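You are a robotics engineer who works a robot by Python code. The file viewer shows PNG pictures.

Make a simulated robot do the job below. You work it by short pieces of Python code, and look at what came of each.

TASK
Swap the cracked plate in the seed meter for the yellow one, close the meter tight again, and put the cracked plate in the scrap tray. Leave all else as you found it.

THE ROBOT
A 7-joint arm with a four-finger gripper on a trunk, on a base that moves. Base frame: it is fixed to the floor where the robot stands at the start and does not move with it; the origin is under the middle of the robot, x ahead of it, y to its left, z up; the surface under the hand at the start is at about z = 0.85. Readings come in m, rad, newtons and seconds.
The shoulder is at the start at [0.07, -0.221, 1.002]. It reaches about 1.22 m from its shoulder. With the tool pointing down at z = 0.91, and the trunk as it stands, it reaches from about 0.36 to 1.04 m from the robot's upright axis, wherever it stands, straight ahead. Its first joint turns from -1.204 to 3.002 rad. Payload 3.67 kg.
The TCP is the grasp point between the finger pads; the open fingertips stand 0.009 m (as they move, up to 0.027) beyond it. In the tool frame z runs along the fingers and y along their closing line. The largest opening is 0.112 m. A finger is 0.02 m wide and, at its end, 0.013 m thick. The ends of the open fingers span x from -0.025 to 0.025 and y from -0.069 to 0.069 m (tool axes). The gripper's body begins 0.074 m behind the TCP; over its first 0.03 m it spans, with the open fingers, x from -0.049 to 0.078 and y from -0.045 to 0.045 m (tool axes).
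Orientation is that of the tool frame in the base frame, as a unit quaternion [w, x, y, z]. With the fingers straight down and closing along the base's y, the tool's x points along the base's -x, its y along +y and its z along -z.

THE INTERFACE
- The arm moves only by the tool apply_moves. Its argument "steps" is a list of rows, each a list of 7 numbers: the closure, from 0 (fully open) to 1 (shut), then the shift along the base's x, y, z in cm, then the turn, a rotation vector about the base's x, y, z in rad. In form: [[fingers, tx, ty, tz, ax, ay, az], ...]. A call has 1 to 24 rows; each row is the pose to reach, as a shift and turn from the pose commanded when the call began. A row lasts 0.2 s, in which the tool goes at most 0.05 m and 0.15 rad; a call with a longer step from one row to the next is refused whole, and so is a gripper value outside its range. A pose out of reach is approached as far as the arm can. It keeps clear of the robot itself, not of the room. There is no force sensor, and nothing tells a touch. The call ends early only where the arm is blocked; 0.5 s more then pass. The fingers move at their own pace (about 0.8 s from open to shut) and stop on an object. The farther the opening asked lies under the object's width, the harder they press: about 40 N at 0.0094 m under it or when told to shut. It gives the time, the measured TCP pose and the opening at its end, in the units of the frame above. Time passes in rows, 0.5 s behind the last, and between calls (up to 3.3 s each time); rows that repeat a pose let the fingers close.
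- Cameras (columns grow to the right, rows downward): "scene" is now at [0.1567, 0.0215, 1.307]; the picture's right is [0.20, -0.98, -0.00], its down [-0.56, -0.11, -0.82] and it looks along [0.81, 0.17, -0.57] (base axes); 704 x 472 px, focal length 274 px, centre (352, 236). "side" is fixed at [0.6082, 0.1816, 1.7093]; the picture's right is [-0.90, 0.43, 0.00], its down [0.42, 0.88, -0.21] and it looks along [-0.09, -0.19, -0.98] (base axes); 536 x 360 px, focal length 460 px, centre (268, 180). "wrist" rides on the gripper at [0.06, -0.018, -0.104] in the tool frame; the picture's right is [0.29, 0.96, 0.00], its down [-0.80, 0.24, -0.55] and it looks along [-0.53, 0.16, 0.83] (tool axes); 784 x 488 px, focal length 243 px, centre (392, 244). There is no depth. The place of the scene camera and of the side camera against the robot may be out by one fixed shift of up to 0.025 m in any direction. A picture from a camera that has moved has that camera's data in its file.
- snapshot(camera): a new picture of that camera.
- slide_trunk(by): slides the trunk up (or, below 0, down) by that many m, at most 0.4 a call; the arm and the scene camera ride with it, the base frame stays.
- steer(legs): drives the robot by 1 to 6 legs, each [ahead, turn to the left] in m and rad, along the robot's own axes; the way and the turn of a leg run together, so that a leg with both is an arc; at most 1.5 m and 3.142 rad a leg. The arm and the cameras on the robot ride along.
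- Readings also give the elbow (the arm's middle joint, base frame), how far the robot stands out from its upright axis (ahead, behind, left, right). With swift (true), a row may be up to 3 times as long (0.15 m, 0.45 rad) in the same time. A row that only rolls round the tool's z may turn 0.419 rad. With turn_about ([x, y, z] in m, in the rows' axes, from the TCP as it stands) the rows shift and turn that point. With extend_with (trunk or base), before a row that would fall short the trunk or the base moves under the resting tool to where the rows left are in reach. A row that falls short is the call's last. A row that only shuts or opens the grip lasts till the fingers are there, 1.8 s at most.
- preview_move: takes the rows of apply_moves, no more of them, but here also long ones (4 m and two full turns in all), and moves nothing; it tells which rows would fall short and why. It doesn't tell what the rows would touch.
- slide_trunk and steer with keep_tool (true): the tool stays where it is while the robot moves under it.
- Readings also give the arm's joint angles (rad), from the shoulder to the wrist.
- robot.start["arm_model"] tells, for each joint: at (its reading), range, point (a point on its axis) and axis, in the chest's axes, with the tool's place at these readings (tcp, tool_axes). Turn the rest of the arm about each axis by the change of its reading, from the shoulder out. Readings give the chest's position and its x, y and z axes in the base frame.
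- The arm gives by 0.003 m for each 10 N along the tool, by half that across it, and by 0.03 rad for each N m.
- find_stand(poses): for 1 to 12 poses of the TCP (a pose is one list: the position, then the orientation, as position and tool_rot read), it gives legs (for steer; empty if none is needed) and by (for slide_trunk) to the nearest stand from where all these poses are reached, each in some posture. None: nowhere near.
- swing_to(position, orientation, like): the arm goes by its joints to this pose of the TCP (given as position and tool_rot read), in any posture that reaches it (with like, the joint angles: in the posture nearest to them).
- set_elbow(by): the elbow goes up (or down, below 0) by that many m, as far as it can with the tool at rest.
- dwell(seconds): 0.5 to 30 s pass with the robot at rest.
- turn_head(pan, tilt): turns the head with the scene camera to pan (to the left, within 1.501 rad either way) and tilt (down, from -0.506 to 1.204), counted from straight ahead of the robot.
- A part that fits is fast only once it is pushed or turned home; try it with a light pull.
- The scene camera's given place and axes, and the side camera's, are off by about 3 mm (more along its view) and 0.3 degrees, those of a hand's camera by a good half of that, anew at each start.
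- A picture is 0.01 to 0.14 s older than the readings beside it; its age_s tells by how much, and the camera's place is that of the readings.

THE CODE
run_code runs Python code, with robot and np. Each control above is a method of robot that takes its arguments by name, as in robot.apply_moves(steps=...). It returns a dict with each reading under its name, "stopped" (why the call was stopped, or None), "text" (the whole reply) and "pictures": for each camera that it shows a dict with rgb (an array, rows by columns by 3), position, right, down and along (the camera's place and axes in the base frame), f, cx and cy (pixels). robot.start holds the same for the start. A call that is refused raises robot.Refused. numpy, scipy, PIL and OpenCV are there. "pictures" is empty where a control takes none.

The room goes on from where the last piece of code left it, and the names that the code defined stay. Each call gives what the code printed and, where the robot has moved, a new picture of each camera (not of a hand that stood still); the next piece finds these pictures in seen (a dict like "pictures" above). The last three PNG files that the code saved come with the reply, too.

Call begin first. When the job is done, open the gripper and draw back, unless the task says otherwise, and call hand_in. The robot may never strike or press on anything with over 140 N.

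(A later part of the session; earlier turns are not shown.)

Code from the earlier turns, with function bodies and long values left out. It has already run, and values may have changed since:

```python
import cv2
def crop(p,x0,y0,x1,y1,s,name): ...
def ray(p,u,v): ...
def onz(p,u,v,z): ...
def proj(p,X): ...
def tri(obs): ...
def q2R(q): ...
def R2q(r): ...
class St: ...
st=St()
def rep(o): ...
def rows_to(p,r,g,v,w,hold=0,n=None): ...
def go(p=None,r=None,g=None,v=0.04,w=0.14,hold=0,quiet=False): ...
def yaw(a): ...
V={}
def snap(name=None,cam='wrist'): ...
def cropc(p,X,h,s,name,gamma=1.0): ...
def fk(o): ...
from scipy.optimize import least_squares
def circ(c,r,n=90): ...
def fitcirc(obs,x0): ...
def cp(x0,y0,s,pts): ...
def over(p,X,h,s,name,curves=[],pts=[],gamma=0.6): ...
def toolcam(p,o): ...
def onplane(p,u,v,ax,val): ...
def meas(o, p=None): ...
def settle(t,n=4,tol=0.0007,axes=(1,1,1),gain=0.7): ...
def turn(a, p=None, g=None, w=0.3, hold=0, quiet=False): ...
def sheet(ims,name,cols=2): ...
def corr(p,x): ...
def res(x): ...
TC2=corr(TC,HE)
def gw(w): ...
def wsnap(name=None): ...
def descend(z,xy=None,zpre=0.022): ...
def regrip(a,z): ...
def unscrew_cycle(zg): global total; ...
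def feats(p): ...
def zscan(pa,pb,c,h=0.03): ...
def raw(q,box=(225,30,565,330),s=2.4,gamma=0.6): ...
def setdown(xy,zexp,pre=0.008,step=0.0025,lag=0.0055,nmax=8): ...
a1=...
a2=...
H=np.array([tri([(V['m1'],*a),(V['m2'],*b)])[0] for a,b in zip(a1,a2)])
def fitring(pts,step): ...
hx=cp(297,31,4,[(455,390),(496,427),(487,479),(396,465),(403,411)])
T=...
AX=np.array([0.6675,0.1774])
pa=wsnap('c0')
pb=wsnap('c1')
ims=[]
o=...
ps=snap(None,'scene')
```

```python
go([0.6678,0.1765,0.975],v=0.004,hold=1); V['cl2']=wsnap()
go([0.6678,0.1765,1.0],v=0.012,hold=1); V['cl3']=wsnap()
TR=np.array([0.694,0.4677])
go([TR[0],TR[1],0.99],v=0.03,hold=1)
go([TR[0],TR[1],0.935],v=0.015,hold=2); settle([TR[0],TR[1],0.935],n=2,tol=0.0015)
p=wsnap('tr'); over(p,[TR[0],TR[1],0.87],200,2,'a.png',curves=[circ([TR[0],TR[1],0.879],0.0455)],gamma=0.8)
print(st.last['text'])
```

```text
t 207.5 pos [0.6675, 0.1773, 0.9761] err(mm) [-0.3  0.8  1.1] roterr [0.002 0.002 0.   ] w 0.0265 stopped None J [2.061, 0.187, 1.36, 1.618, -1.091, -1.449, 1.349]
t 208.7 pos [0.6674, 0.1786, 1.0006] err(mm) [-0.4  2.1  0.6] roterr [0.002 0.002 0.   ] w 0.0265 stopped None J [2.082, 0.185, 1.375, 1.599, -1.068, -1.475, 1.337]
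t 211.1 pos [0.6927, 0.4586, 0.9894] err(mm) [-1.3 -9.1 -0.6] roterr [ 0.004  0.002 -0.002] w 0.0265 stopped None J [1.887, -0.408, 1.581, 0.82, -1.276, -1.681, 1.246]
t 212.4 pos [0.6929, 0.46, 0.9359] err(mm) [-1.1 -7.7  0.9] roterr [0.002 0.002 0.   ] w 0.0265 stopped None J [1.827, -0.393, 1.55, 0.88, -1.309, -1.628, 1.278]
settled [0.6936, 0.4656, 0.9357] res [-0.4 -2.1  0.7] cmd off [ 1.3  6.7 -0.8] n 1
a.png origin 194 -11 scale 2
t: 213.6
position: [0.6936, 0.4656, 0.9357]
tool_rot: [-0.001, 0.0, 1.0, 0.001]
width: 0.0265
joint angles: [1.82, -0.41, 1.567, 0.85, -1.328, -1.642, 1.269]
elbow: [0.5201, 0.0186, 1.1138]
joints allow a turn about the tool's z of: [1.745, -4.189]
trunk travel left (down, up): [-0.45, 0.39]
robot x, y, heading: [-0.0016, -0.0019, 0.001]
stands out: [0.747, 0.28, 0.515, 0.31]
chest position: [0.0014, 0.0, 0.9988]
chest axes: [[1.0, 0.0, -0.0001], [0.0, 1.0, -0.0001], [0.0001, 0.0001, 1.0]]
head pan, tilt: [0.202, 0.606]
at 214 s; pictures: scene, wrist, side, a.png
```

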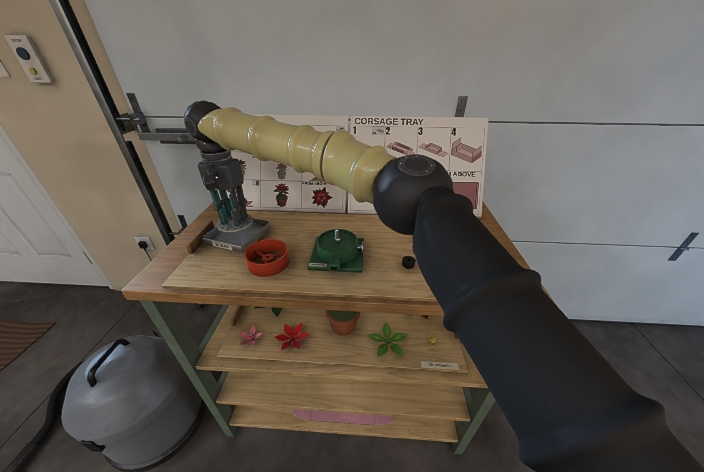

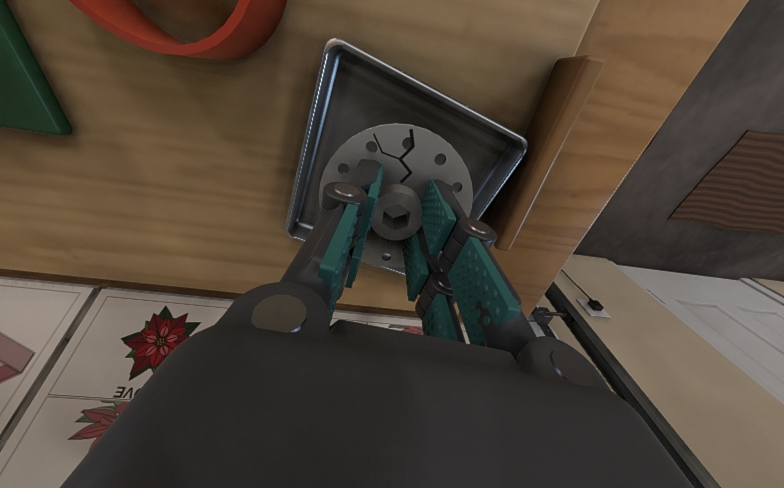

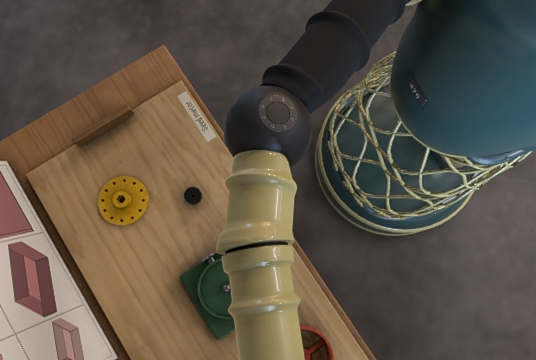

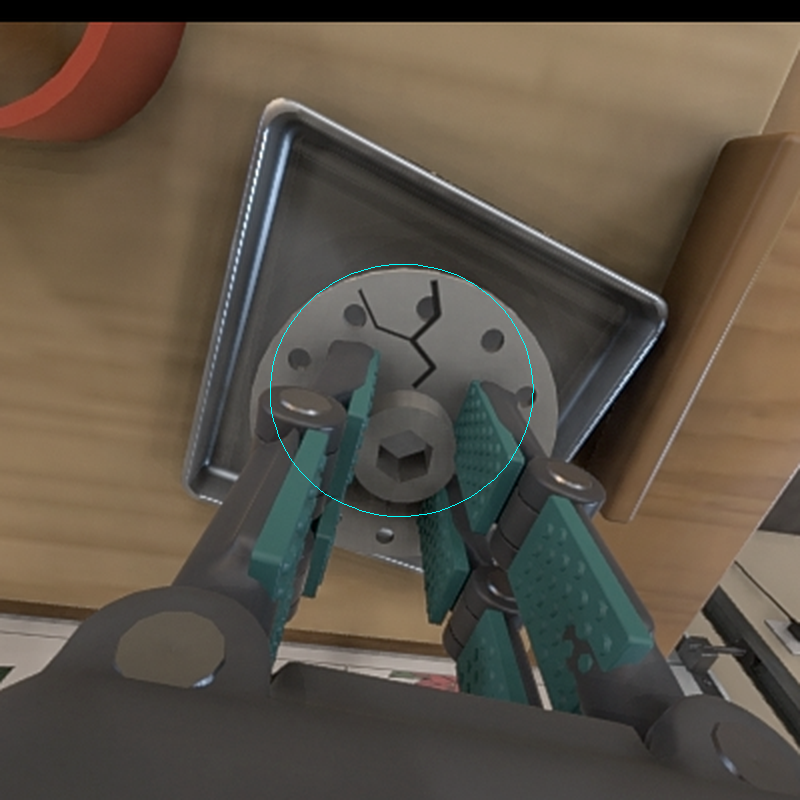

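```python
c=[onz(V['tr'],u,v,0.879) for u,v in [(334,38),(528,144),(286,236)]]; print(c,(c[1]+c[2])/2)
go(st.p+[0,0,-0.02],v=0.007,hold=1); 
go(st.p+[0,0,-0.012],v=0.004,hold=1)
for i in range(7):
    o=go(st.p+[0,0,-0.0025],v=0.003,hold=1)
    if o['position'][2]-st.p[2]>0.0055: break
p=wsnap('tr2'); raw(p,(200,0,600,330),2.4,0.8).save('a.png')
```

```text
[array([0.6231, 0.4135, 0.879 ]), array([0.6389, 0.5381, 0.879 ]), array([0.7514, 0.3969, 0.879 ])] [0.6952 0.4675 0.879 ]
t 214.7 pos [0.6946, 0.4667, 0.9152] err(mm) [-0.7 -7.7  1. ] roterr [0.002 0.002 0.   ] w 0.0265 stopped None J [1.789, -0.408, 1.562, 0.864, -1.354, -1.627, 1.276]
t 215.6 pos [0.6957, 0.465, 0.902] err(mm) [ 0.4 -9.4 -0.2] roterr [0.002 0.002 0.   ] w 0.0265 stopped None J [1.778, -0.403, 1.546, 0.874, -1.354, -1.611, 1.279]
t 216.4 pos [0.6943, 0.4662, 0.9002] err(mm) [-1.  -8.2  0.5] roterr [ 0.002  0.002 -0.002] w 0.0265 stopped None J [1.777, -0.401, 1.543, 0.88, -1.354, -1.607, 1.283]
t 217.0 pos [0.6942, 0.4664, 0.8975] err(mm) [-1.1 -8.   0.3] roterr [0.002 0.002 0.   ] w 0.0265 stopped None J [1.775, -0.403, 1.541, 0.88, -1.354, -1.604, 1.283]
t 217.6 pos [0.6941, 0.4675, 0.8954] err(mm) [-1.2 -6.9  0.7] roterr [0.002 0.002 0.   ] w 0.0265 stopped None J [1.773, -0.405, 1.539, 0.878, -1.354, -1.602, 1.283]
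t 218.1 pos [0.6941, 0.4671, 0.8954] err(mm) [-1.2 -7.3  3.2] roterr [0.004 0.002 0.   ] w 0.0265 stopped None J [1.773, -0.405, 1.538, 0.876, -1.353, -1.6, 1.281]
t 218.6 pos [0.6941, 0.467, 0.8954] err(mm) [-1.2 -7.4  5.7] roterr [0.004 0.002 0.   ] w 0.0265 stopped None J [1.773, -0.405, 1.536, 0.876, -1.351, -1.6, 1.279]
at 219 s; pictures: scene, wrist, side, a.png
```

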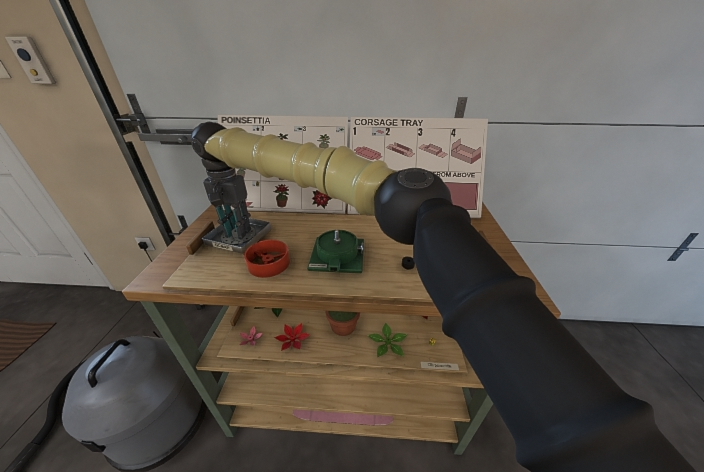

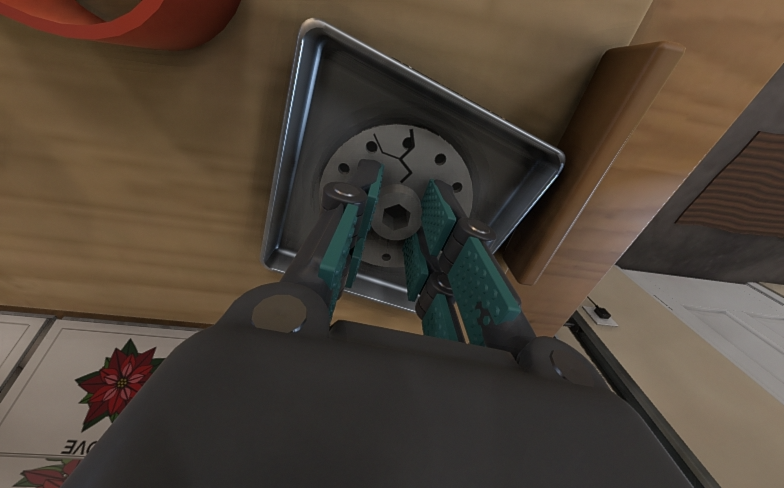

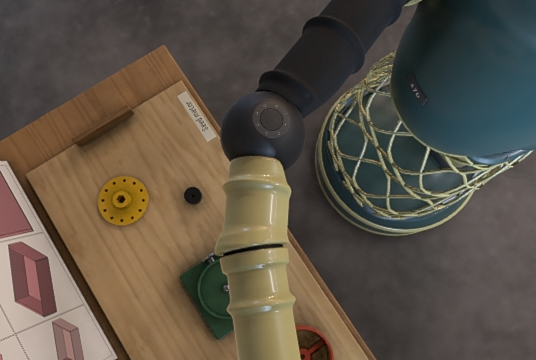

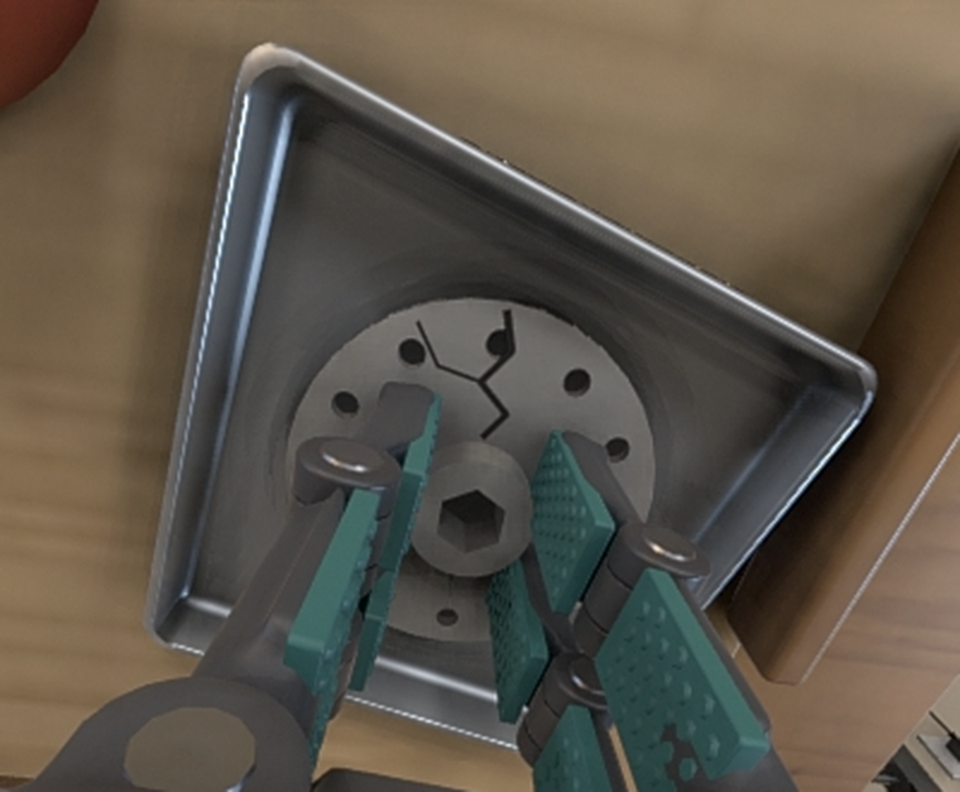

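```python
go(st.p+[0,0,0.004],v=0.004,hold=1,quiet=True)
go(g=gw(0.05),hold=3)
go(st.p+[0,0,0.03],v=0.008,quiet=True)
go(st.p+[0,-0.005,0.07],v=0.02,hold=1); V['tr3']=wsnap()
go([0.70,0.178,1.0],hold=1)
print(st.last['elbow'])
o=robot.set_elbow(by=0.2); st.last=o; rep(o); print(o['elbow'])
go([0.70,0.178,0.985],v=0.015,hold=2); V['e1']=wsnap()
go([0.65,0.178,0.985],v=0.015,hold=2); V['e2']=wsnap()
C=np.array([0.6675,0.1777,0.91])
over(V['e1'],C,90,5,'a.png',gamma=0.7);over(V['e2'],C,90,5,'b.png',gamma=0.7)
raw(V['tr3'],(200,0,600,330),2,0.8).save('c.png')
```

```text
t 220.4 pos [0.694, 0.4662, 0.894] err(mm) [-1.3 -8.2  0.3] roterr [ 0.004  0.    -0.002] w 0.0496 stopped None J [1.768, -0.403, 1.55, 0.883, -1.367, -1.607, 1.286]
t 222.7 pos [0.6949, 0.4612, 0.9712] err(mm) [ -0.4  -8.2 -22.5] roterr [ 0.004  0.    -0.002] w 0.0496 stopped None J [1.855, -0.408, 1.593, 0.833, -1.314, -1.676, 1.258]
t 224.9 pos [0.7008, 0.1693, 0.9797] err(mm) [  0.8  -8.7 -20.3] roterr [ 0.004  0.    -0.002] w 0.0496 stopped None J [1.847, 0.202, 1.611, 1.546, -1.302, -1.667, 1.363]
[0.5658, -0.292, 1.1436]
t 226.9 pos [0.7011, 0.1691, 0.9794] err(mm) [  1.1  -8.9 -20.6] roterr [ 0.004  0.002 -0.002] w 0.0496 stopped None J [2.302, 0.08, 1.016, 1.546, -0.773, -1.232, 1.107]
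[0.4733, -0.2329, 1.3363]
t 227.7 pos [0.6998, 0.1702, 0.9652] err(mm) [ -0.2  -7.8 -19.8] roterr [ 0.004  0.    -0.002] w 0.0496 stopped None J [2.293, 0.077, 1.004, 1.557, -0.78, -1.208, 1.112]
t 229.0 pos [0.6513, 0.1711, 0.9655] err(mm) [  1.3  -6.9 -19.5] roterr [ 0.004  0.    -0.002] w 0.0496 stopped None J [2.347, 0.091, 1.014, 1.674, -0.768, -1.162, 1.18]
a.png origin 331 57 scale 5
b.png origin 306 126 scale 5
at 229 s; pictures: scene, wrist, side, a.png, b.png, c.png
```

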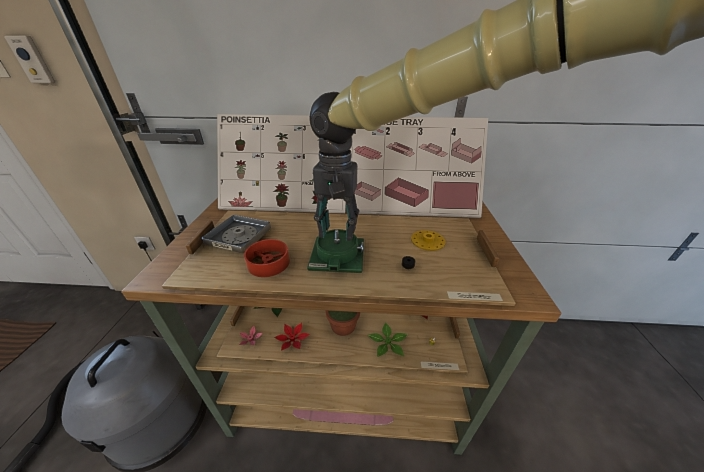

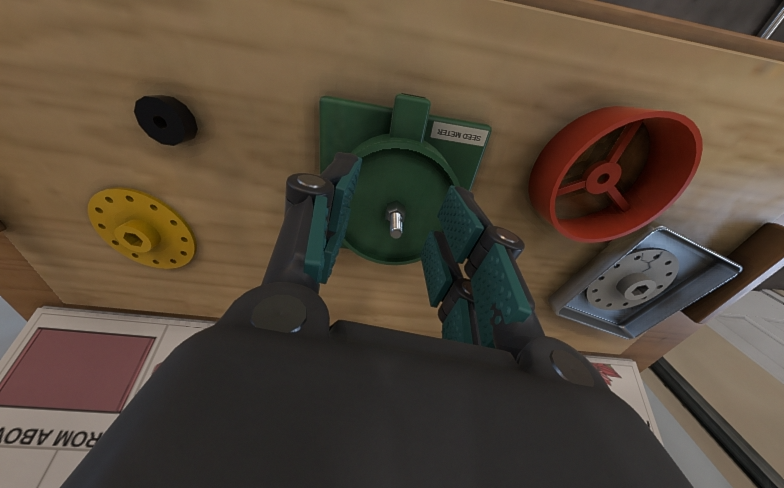

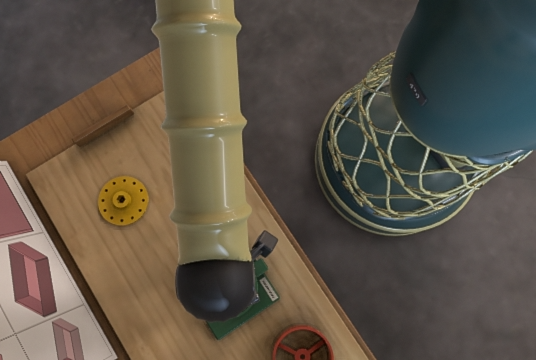

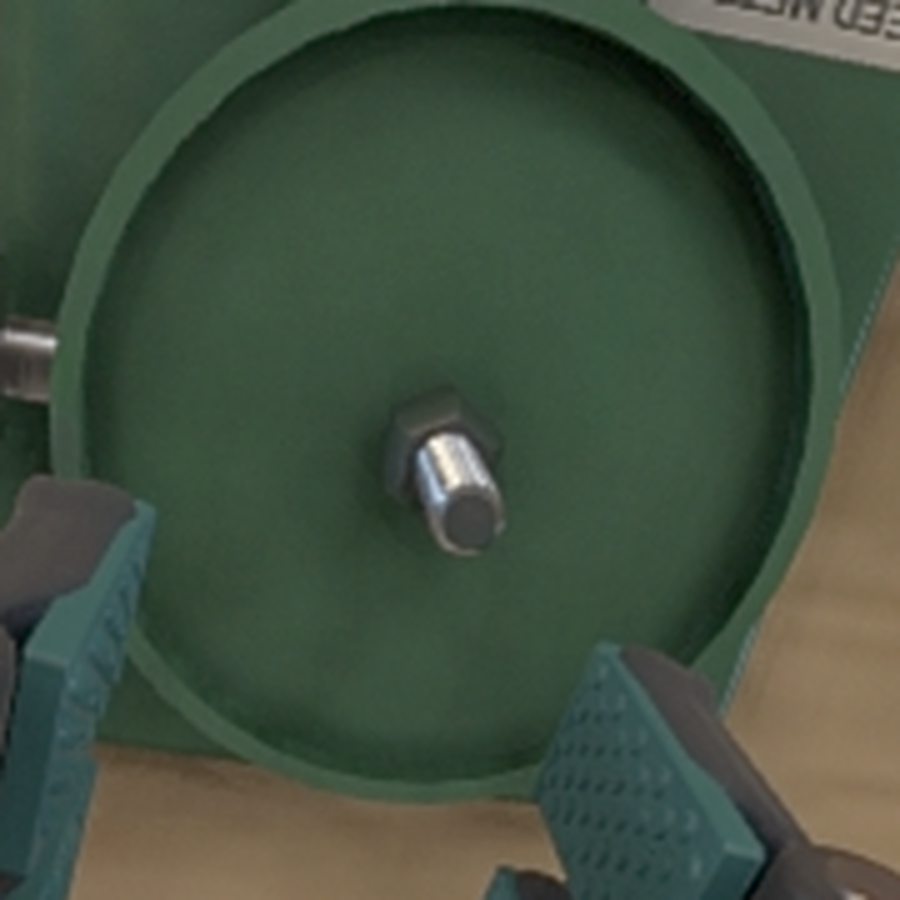

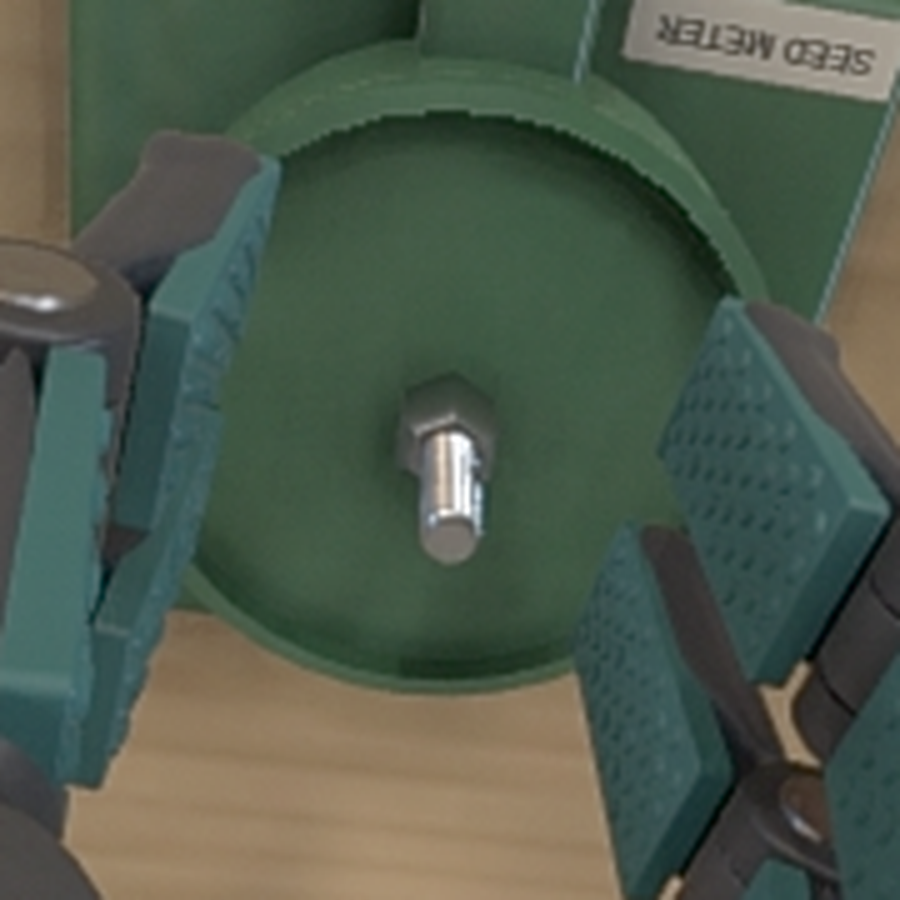

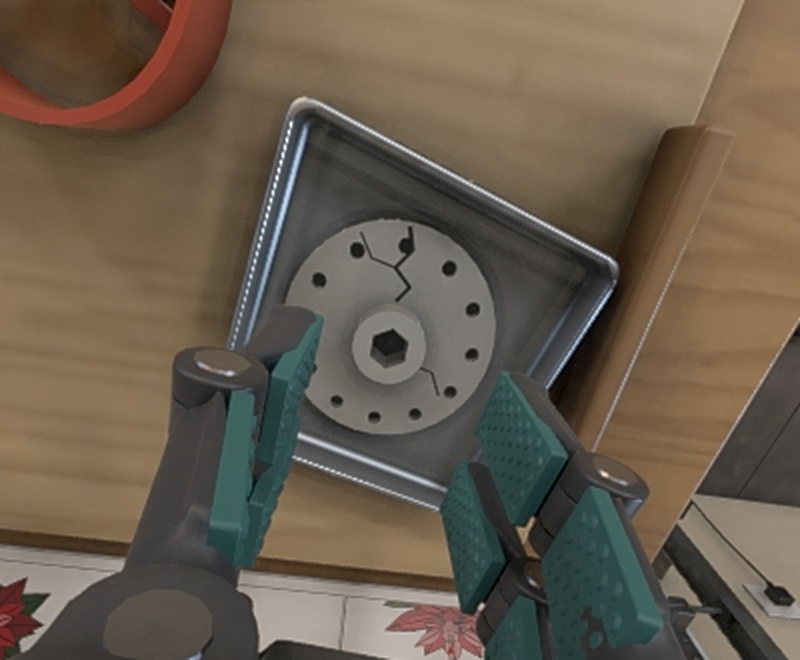

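```python
st.p=np.array(st.last['position'])-[0.0005,0.001,0.0005]
_go=go
def go(*a,**k):
    o=_go(*a,**k)
    if 'short' in o['text'] or np.linalg.norm(np.array(o['position'])-st.p)>0.012:
        print('!!',o['text'].split('\n')[0:3],[l for l in o['text'].split('\n') if 'short' in l]); rep(o)
        raise RuntimeError('off track')
    return o
X,e=tri([(V['e1'],331+469/5,57+523/5),(V['e2'],306+449/5,126+540/5)]); print('stud',X,e); STUD=X
go(st.p+[0,0,0.04],v=0.015,hold=1)
YC=np.array([0.7791,-0.0473])
YAWP=np.radians(27.0)
turn(YAWP,p=[YC[0],YC[1],0.99],w=0.1,g=gw(0.046),hold=1)
go([YC[0],YC[1],0.94],v=0.015,hold=2); pa=wsnap('y4')
turn(YAWP-1.57,hold=2); pb=wsnap('y5')
turn(YAWP+1.57,hold=2); pc=wsnap('y6')
turn(YAWP,hold=2); pd=wsnap('y7')
C=[YC[0],YC[1],0.8745]
sheet([over(q,C,70,4,None,curves=[circ(C,0.015),circ([YC[0],YC[1],0.863],0.037)],pts=[C],gamma=0.8) for q in(pa,pb,pc,pd)],'a.png')
```

```text
stud [0.6706 0.1784 0.9293] [array([-1. , -0.4]), array([0.8, 0.3])]
t 230.0 pos [0.6487, 0.1704, 1.0061] err(mm) [-2.1  0.3  1.1] roterr [ 0.004  0.    -0.002] w 0.0496 stopped None J [2.377, 0.103, 1.04, 1.648, -0.738, -1.22, 1.162]
t 231.9 pos [0.7781, -0.0459, 0.9908] err(mm) [-1.   1.4  0.8] roterr [ 0.006 -0.001  0.001] w 0.0457 stopped None J [2.25, 0.414, 0.993, 1.571, -0.934, -1.351, 0.429]
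t 233.1 pos [0.7778, -0.0468, 0.9396] err(mm) [-1.3  0.5 -0.4] roterr [ 0.004  0.001 -0.001] w 0.0457 stopped None J [2.213, 0.412, 0.96, 1.609, -0.97, -1.279, 0.454]
t 234.8 pos [0.7774, -0.0473, 0.9395] err(mm) [-1.7  0.  -0.5] roterr [ 0.004 -0.    -0.004] w 0.0457 stopped None J [2.374, 0.274, 0.693, 1.613, -0.721, -1.115, 1.874]
t 238.2 pos [0.7782, -0.0486, 0.9395] err(mm) [-0.9 -1.3 -0.5] roterr [-0.001  0.003 -0.001] w 0.0457 stopped None J [2.059, 0.483, 1.19, 1.606, -1.14, -1.433, -1.03]
t 240.3 pos [0.7784, -0.0487, 0.9392] err(mm) [-0.7 -1.4 -0.8] roterr [ 0.005  0.003 -0.005] w 0.0457 stopped None J [2.201, 0.417, 0.979, 1.609, -0.984, -1.293, 0.464]
at 240 s; pictures: scene, wrist, side, a.png
```

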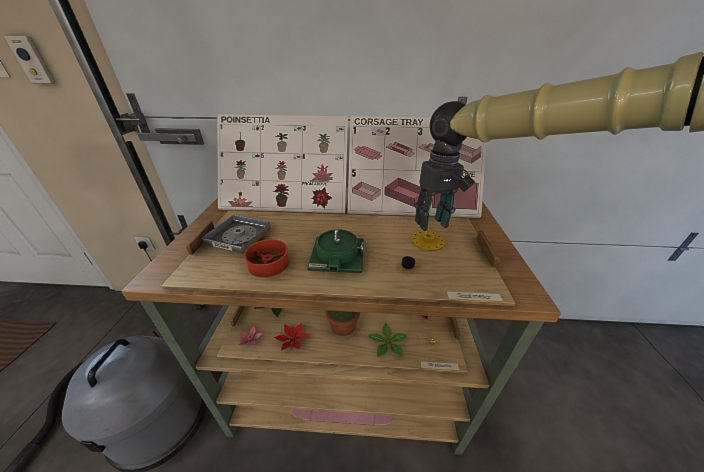

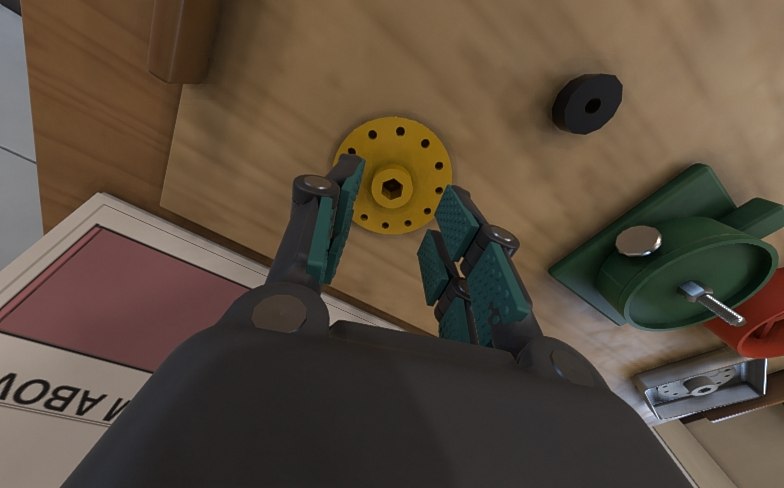

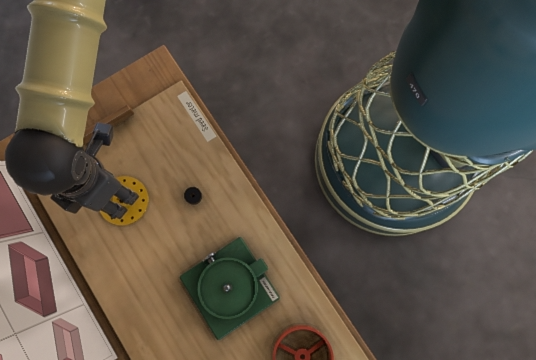

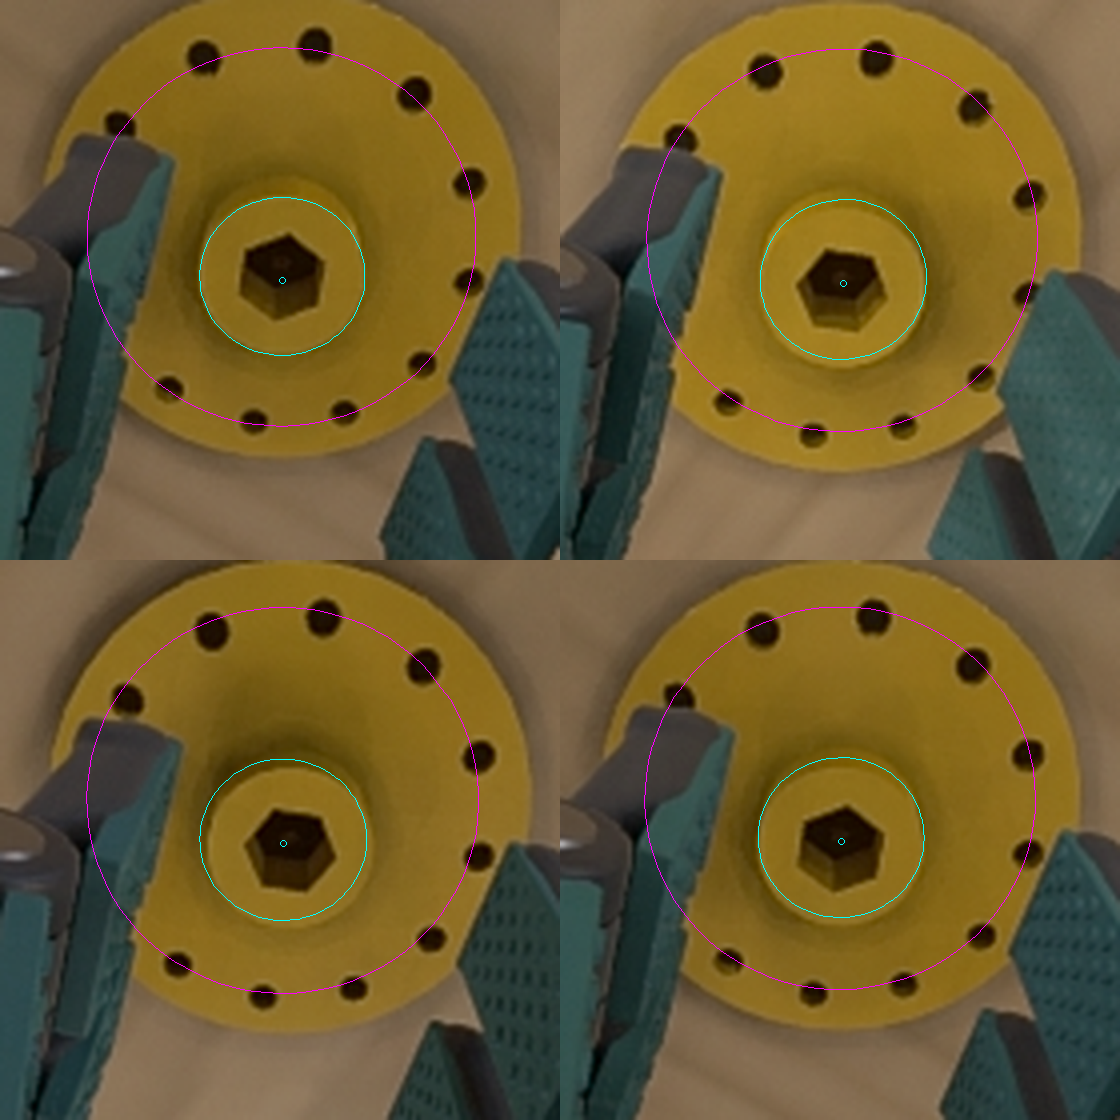

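```python
descend(0.8925,xy=YC+[0.0003,0],zpre=0.02)
pa=wsnap('y8')
o=go(g=gw(0.019),hold=4); Y_GRIP=np.array(o['position'])
pb=wsnap('y9')
go(st.p+[0,0,0.03],v=0.006,hold=1)
pc=wsnap('y10')
B=(300,110,490,300)
sheet([raw(q,B,4,0.8) for q in (pa,pb,pc,V['cl3'])],'a.png')
```

```text
settled [0.7778, -0.0475, 0.9122] res [-1.6 -0.2 -0.3] cmd off [-0.4  1.3  0.3] n 2
settled [0.7789, -0.0465, 0.8934] res [-0.5  0.8  0.9] cmd off [-0.4  1.3  0.3] n 0
t 245.4 pos [0.7791, -0.0462, 0.8937] err(mm) [ 0.1 -0.2  0.9] roterr [ 0.003  0.005 -0.003] w 0.0264 stopped None J [2.162, 0.41, 0.948, 1.632, -1.018, -1.23, 0.482]
t 246.9 pos [0.7778, -0.0474, 0.923] err(mm) [-1.2 -1.4  0.2] roterr [ 0.003  0.005 -0.003] w 0.0264 stopped None J [2.189, 0.417, 0.969, 1.62, -0.997, -1.271, 0.471]
at 247 s; pictures: scene, wrist, side, a.png
```

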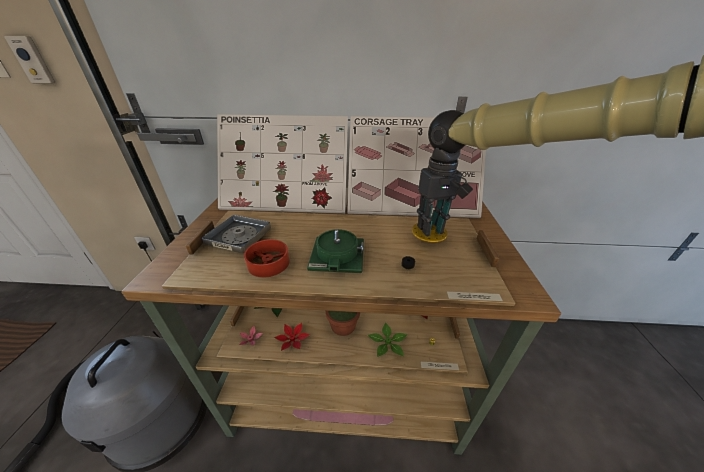

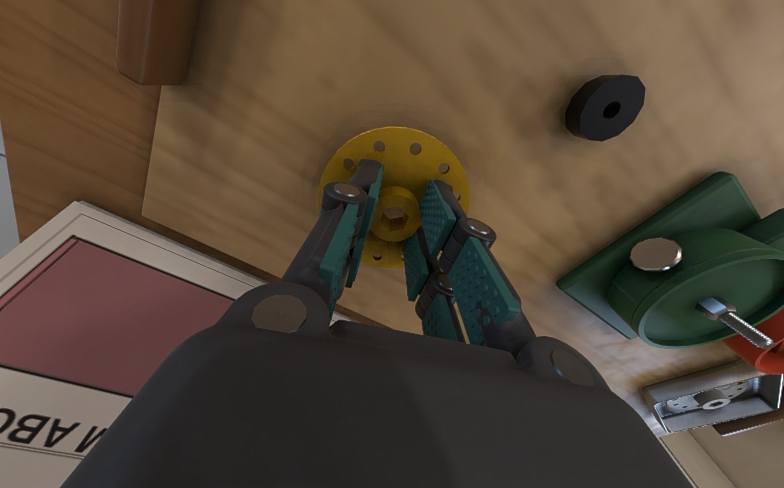

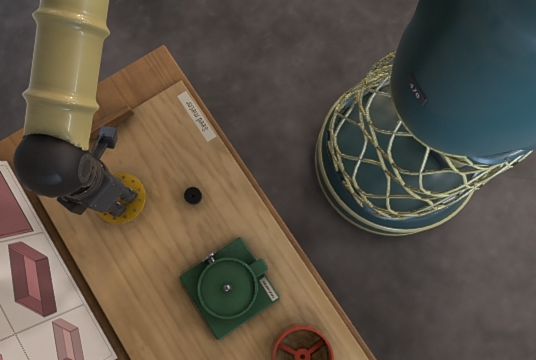

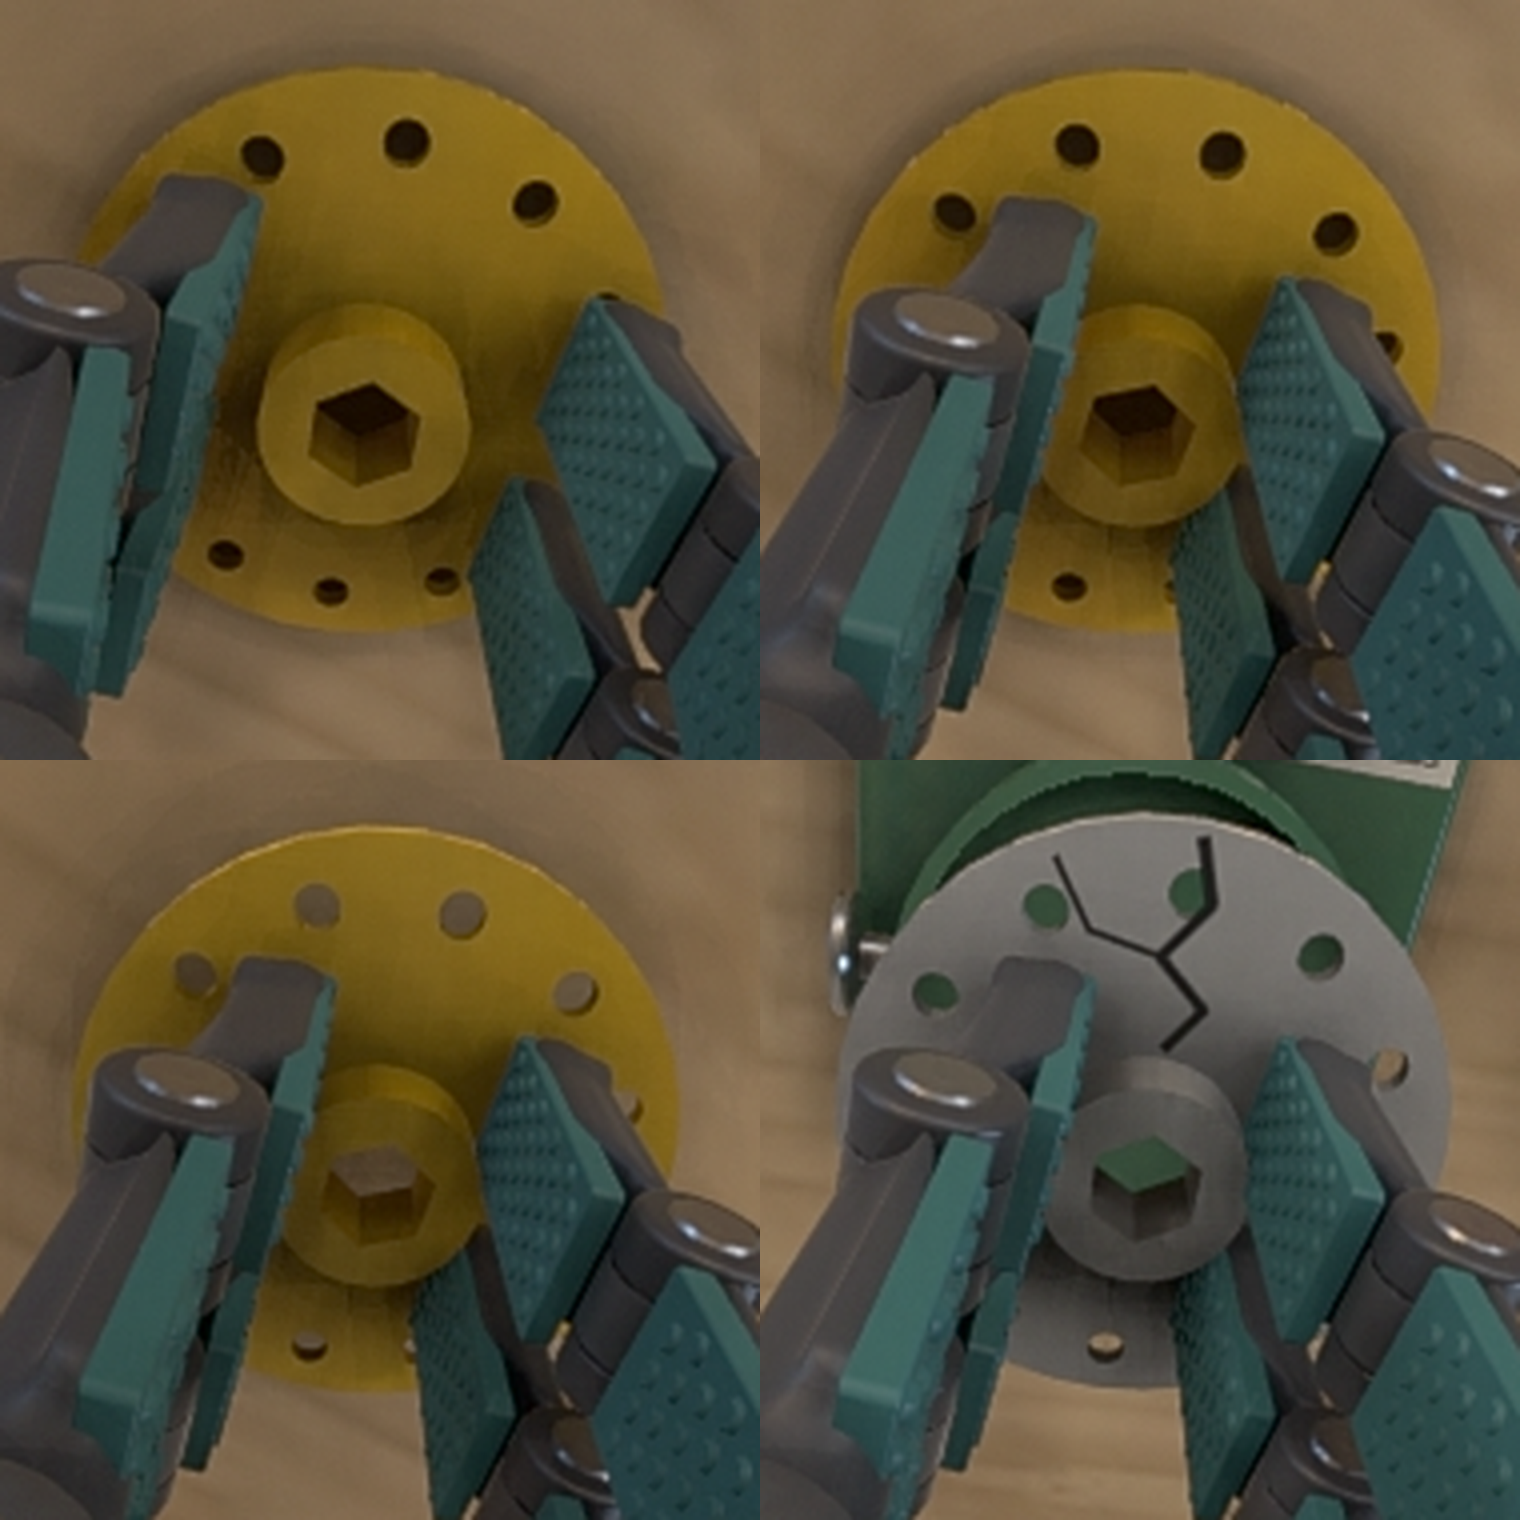

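```python
def fitplate(cam,pts,z0,rr=0.0369):
    P0=np.array([onplane(cam,u,v,2,z0) for u,v in pts]); ang=np.arctan2(P0[:,1],P0[:,0]); a0=ang[0]%(np.pi/6); k=np.round((ang-a0)/(np.pi/6))
    def res(x):
        a=x[3]+k*np.pi/6; X=np.stack([x[0]+rr*np.cos(a),x[1]+rr*np.sin(a),np.full(len(a),x[2])],1)
        return (proj(cam,X)-np.array(pts)).ravel()
    s=least_squares(res,[0,0,z0,a0],x_scale=[.001,.001,.001,.01]); return s.x[:3],np.degrees(s.x[3]),np.abs(s.fun).max()
py=cp(300,110,4,[(195,213),(317,145),(463,154),(576,232),(310,585)])
pg=cp(300,110,4,[(175,233),(286,146),(560,196),(628,309),(345,586)])
fy=fitplate(TC2,py,0.03); fg=fitplate(TC2,pg,0.03); print(fy,fg)
```

```text
(array([ 0.    , -0.0005,  0.0296]), np.float64(1.1649087768102089), np.float64(0.25332463953276374)) (array([ 0.0018, -0.    ,  0.0284]), np.float64(23.06865444656388), np.float64(0.32481641760165303))
at 247 s; pictures: none, as the robot has not moved
```

```python
go([st.p[0],st.p[1],1.0],v=0.02,quiet=True)
AX=np.array([0.6672,0.1778])
turn(np.radians(8.4),p=[AX[0],AX[1],1.0],w=0.06,hold=1)
go([AX[0],AX[1],0.976],v=0.008,hold=1); settle([AX[0],AX[1],0.976],n=3,tol=0.0008)
pa=wsnap('i0')
S=[0.6675,0.1776,0.9337]
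over(pa,S,130,4,'a.png',curves=[circ([0.6672,0.1776,0.9035],0.0495)],pts=[S],gamma=0.7);
```

```text
t 250.2 pos [0.664, 0.1785, 0.9994] err(mm) [-3.2  0.7 -0.6] roterr [0.004 0.002 0.002] w 0.0264 stopped None J [2.33, 0.094, 1.066, 1.6, -0.773, -1.248, 1.019]
t 251.2 pos [0.6651, 0.1756, 0.9752] err(mm) [-2.1 -2.2 -0.8] roterr [0.002 0.002 0.002] w 0.0264 stopped None J [2.311, 0.094, 1.051, 1.623, -0.796, -1.213, 1.033]
settled [0.6679, 0.1786, 0.9763] res [0.7 0.8 0.3] cmd off [1.5 1.5 0.6] n 1
a.png origin 263 70 scale 4
at 252 s; pictures: scene, wrist, side, a.png
```

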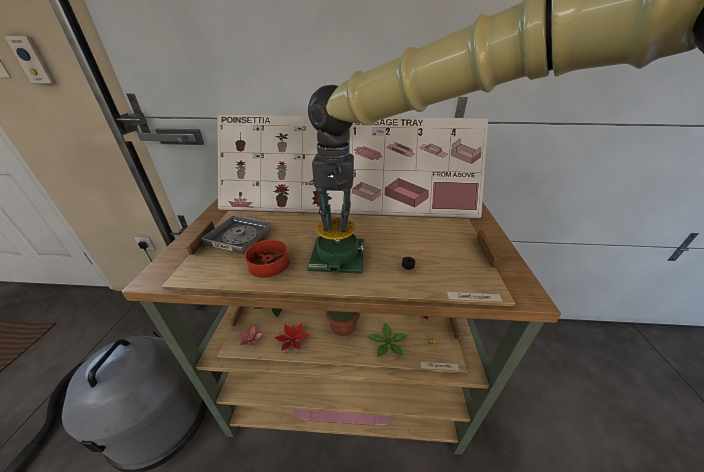

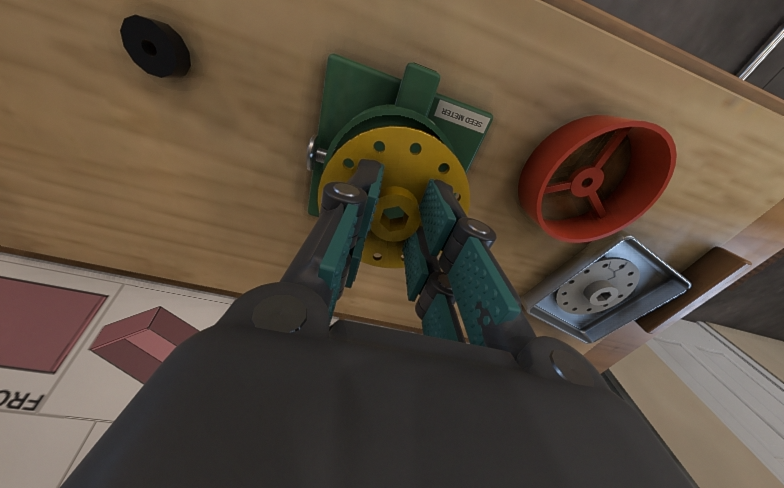

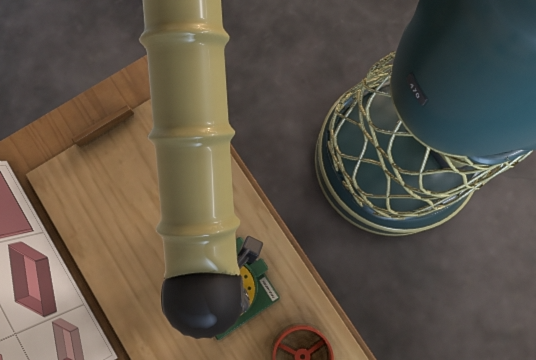

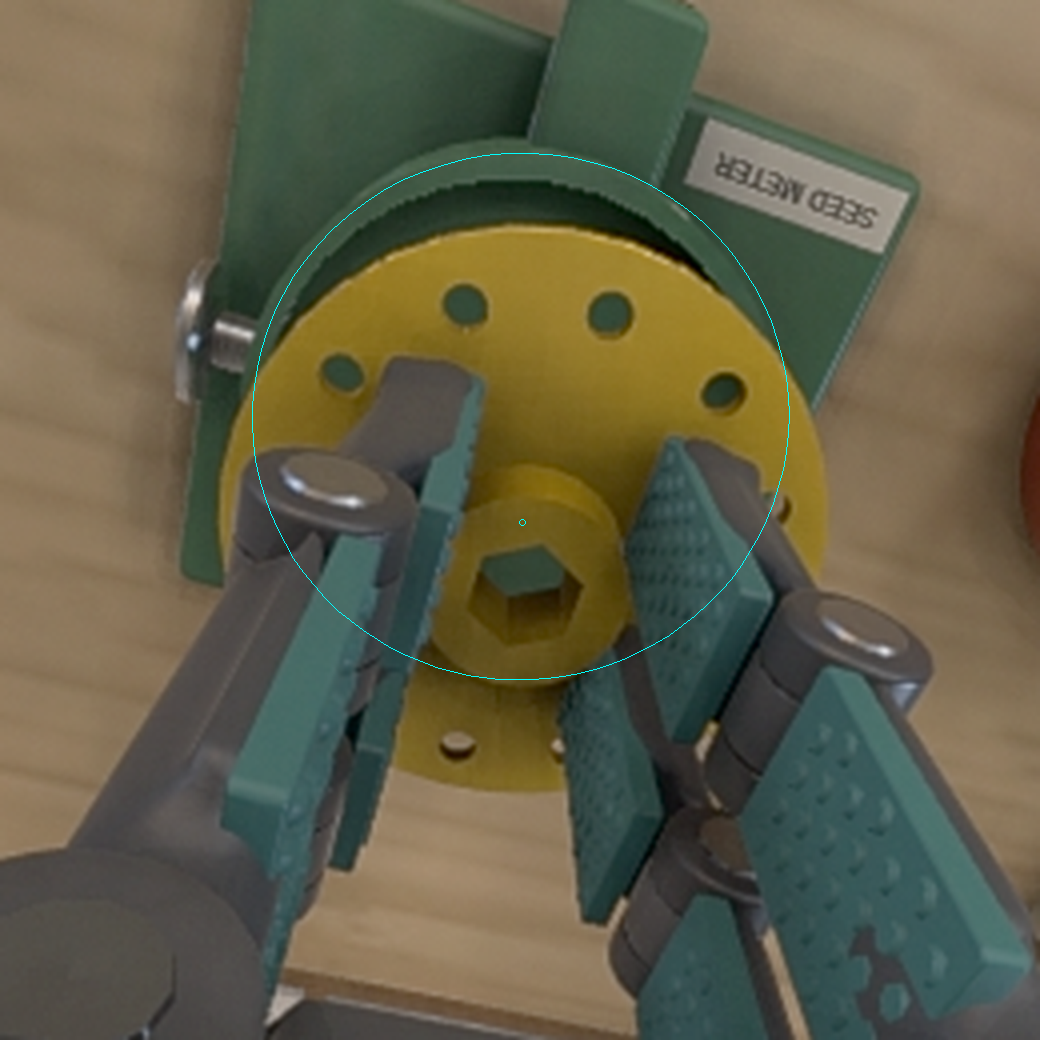

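```python
print('label corner',tri([(V['m1'],297+857/4,31+68/4),(V['m2'],277+797/4,91+113/4),(V['h2'],258+785/4,111+175/4),(V['i0'],263+911/4,70+193/4)]))
ZB=0.868
def feat(p):
    a=p['rgb'].astype(np.float32); f=(a[...,1]-a[...,0])/(a.sum(-1)+10)
    return cv2.GaussianBlur(f,(0,0),1.0)
MC=np.array([0.6672,0.1776]); MA=np.radians(7.7)
def mgrid():
    xs=np.arange(-0.072,-0.025,0.0006); ys=np.arange(-0.072,0.072,0.0006); gx,gy=np.meshgrid(xs,ys)
    ok=(np.abs(gy)>0.024)&(np.hypot(gx-0.004,gy)>0.066)
    gx,gy=gx[ok],gy[ok]; c,s=np.cos(MA),np.sin(MA)
    return np.stack([MC[0]+c*gx-s*gy,MC[1]+s*gx+c*gy,np.full(len(gx),ZB)],1)
MG=mgrid()
def samp(f,uv):
    from scipy.ndimage import map_coordinates
    return map_coordinates(f,[uv[:,1]-.5,uv[:,0]-.5],order=1,mode='nearest')
REF=V['c1']; fr=samp(feat(REF),proj(REF,MG)); fr=(fr-fr.mean())/fr.std()
def locate(p,x0=None):
    # shift and turn of the meter as this picture's camera place sees it, against the reference picture
    f=feat(p)
    def mv(x):
        c,s=np.cos(x[3]),np.sin(x[3]); d=MG[:,:2]-MC
        return np.stack([MC[0]+x[0]+c*d[:,0]-s*d[:,1],MC[1]+x[1]+s*d[:,0]+c*d[:,1],MG[:,2]+x[2]],1)
    def res(x):
        v=samp(f,proj(p,mv(x))); return (v-v.mean())/v.std()-fr
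    s=least_squares(res,np.zeros(4) if x0 is None else x0,x_scale=[.001,.001,.001,.01],diff_step=None,loss='soft_l1',f_scale=0.3)
    return s.x,np.sqrt(np.mean(s.fun**2))
def campose(p):
    M=np.array([p['right'],p['down'],p['along']]).T; Mt=np.array([TC2['right'],TC2['down'],TC2['along']]).T
    Rt=M@np.linalg.inv(Mt); return np.array(p['position'])-Rt@TC2['position'],Rt
t,Rt=campose(REF); SEAT=t+Rt@fg[0]; print('seat (plate top centre) in ref',SEAT)
def offset(p,local):
    x,r=locate(p); t,Rt=campose(p); q=t+Rt@local
    d=q-(SEAT+x[:3]); print('part minus seat (mm)',np.round(d*1000,1),'meter shift',np.round(x[:3]*1000,1),'turn deg',np.round(np.degrees(x[3]),1),'rms',round(r,2)); return d
for k in('c0','cl0','cl1','cl2'): print(k,end=' '); offset(V[k],fg[0])
offset(V['i0'],fy[0])
over(REF,[0.64,0.178,0.868],130,4,'a.png',pts=MG[::25]);
```

```text
label corner (array([0.5984, 0.2296, 0.8704]), [array([-1.8,  0.3]), array([ 0.6, -0.4]), array([-0.3,  0.2]), array([1.2, 0.1])])
seat (plate top centre) in ref [0.6673 0.177  0.9037]
c0 part minus seat (mm) [-0.2  0.9 -0. ] meter shift [-0.2 -0.  -0.7] turn deg -0.1 rms 0.03
cl0 part minus seat (mm) [-0.3 -0.1  9.7] meter shift [ 0.5 -0.4  0.1] turn deg -0.0 rms 0.04
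cl1 part minus seat (mm) [-1.1  1.3 14.1] meter shift [ 0.2  0.  -0.1] turn deg -0.1 rms 0.04
cl2 part minus seat (mm) [-2.2 -0.3 44.1] meter shift [-0.8 -0.  -1.1] turn deg -0.0 rms 0.06
part minus seat (mm) [ 0.1  1.8 42.6] meter shift [ 0.5 -0.8 -1. ] turn deg -0.1 rms 0.07
a.png origin 278 18 scale 4
at 252 s; pictures: a.png
```

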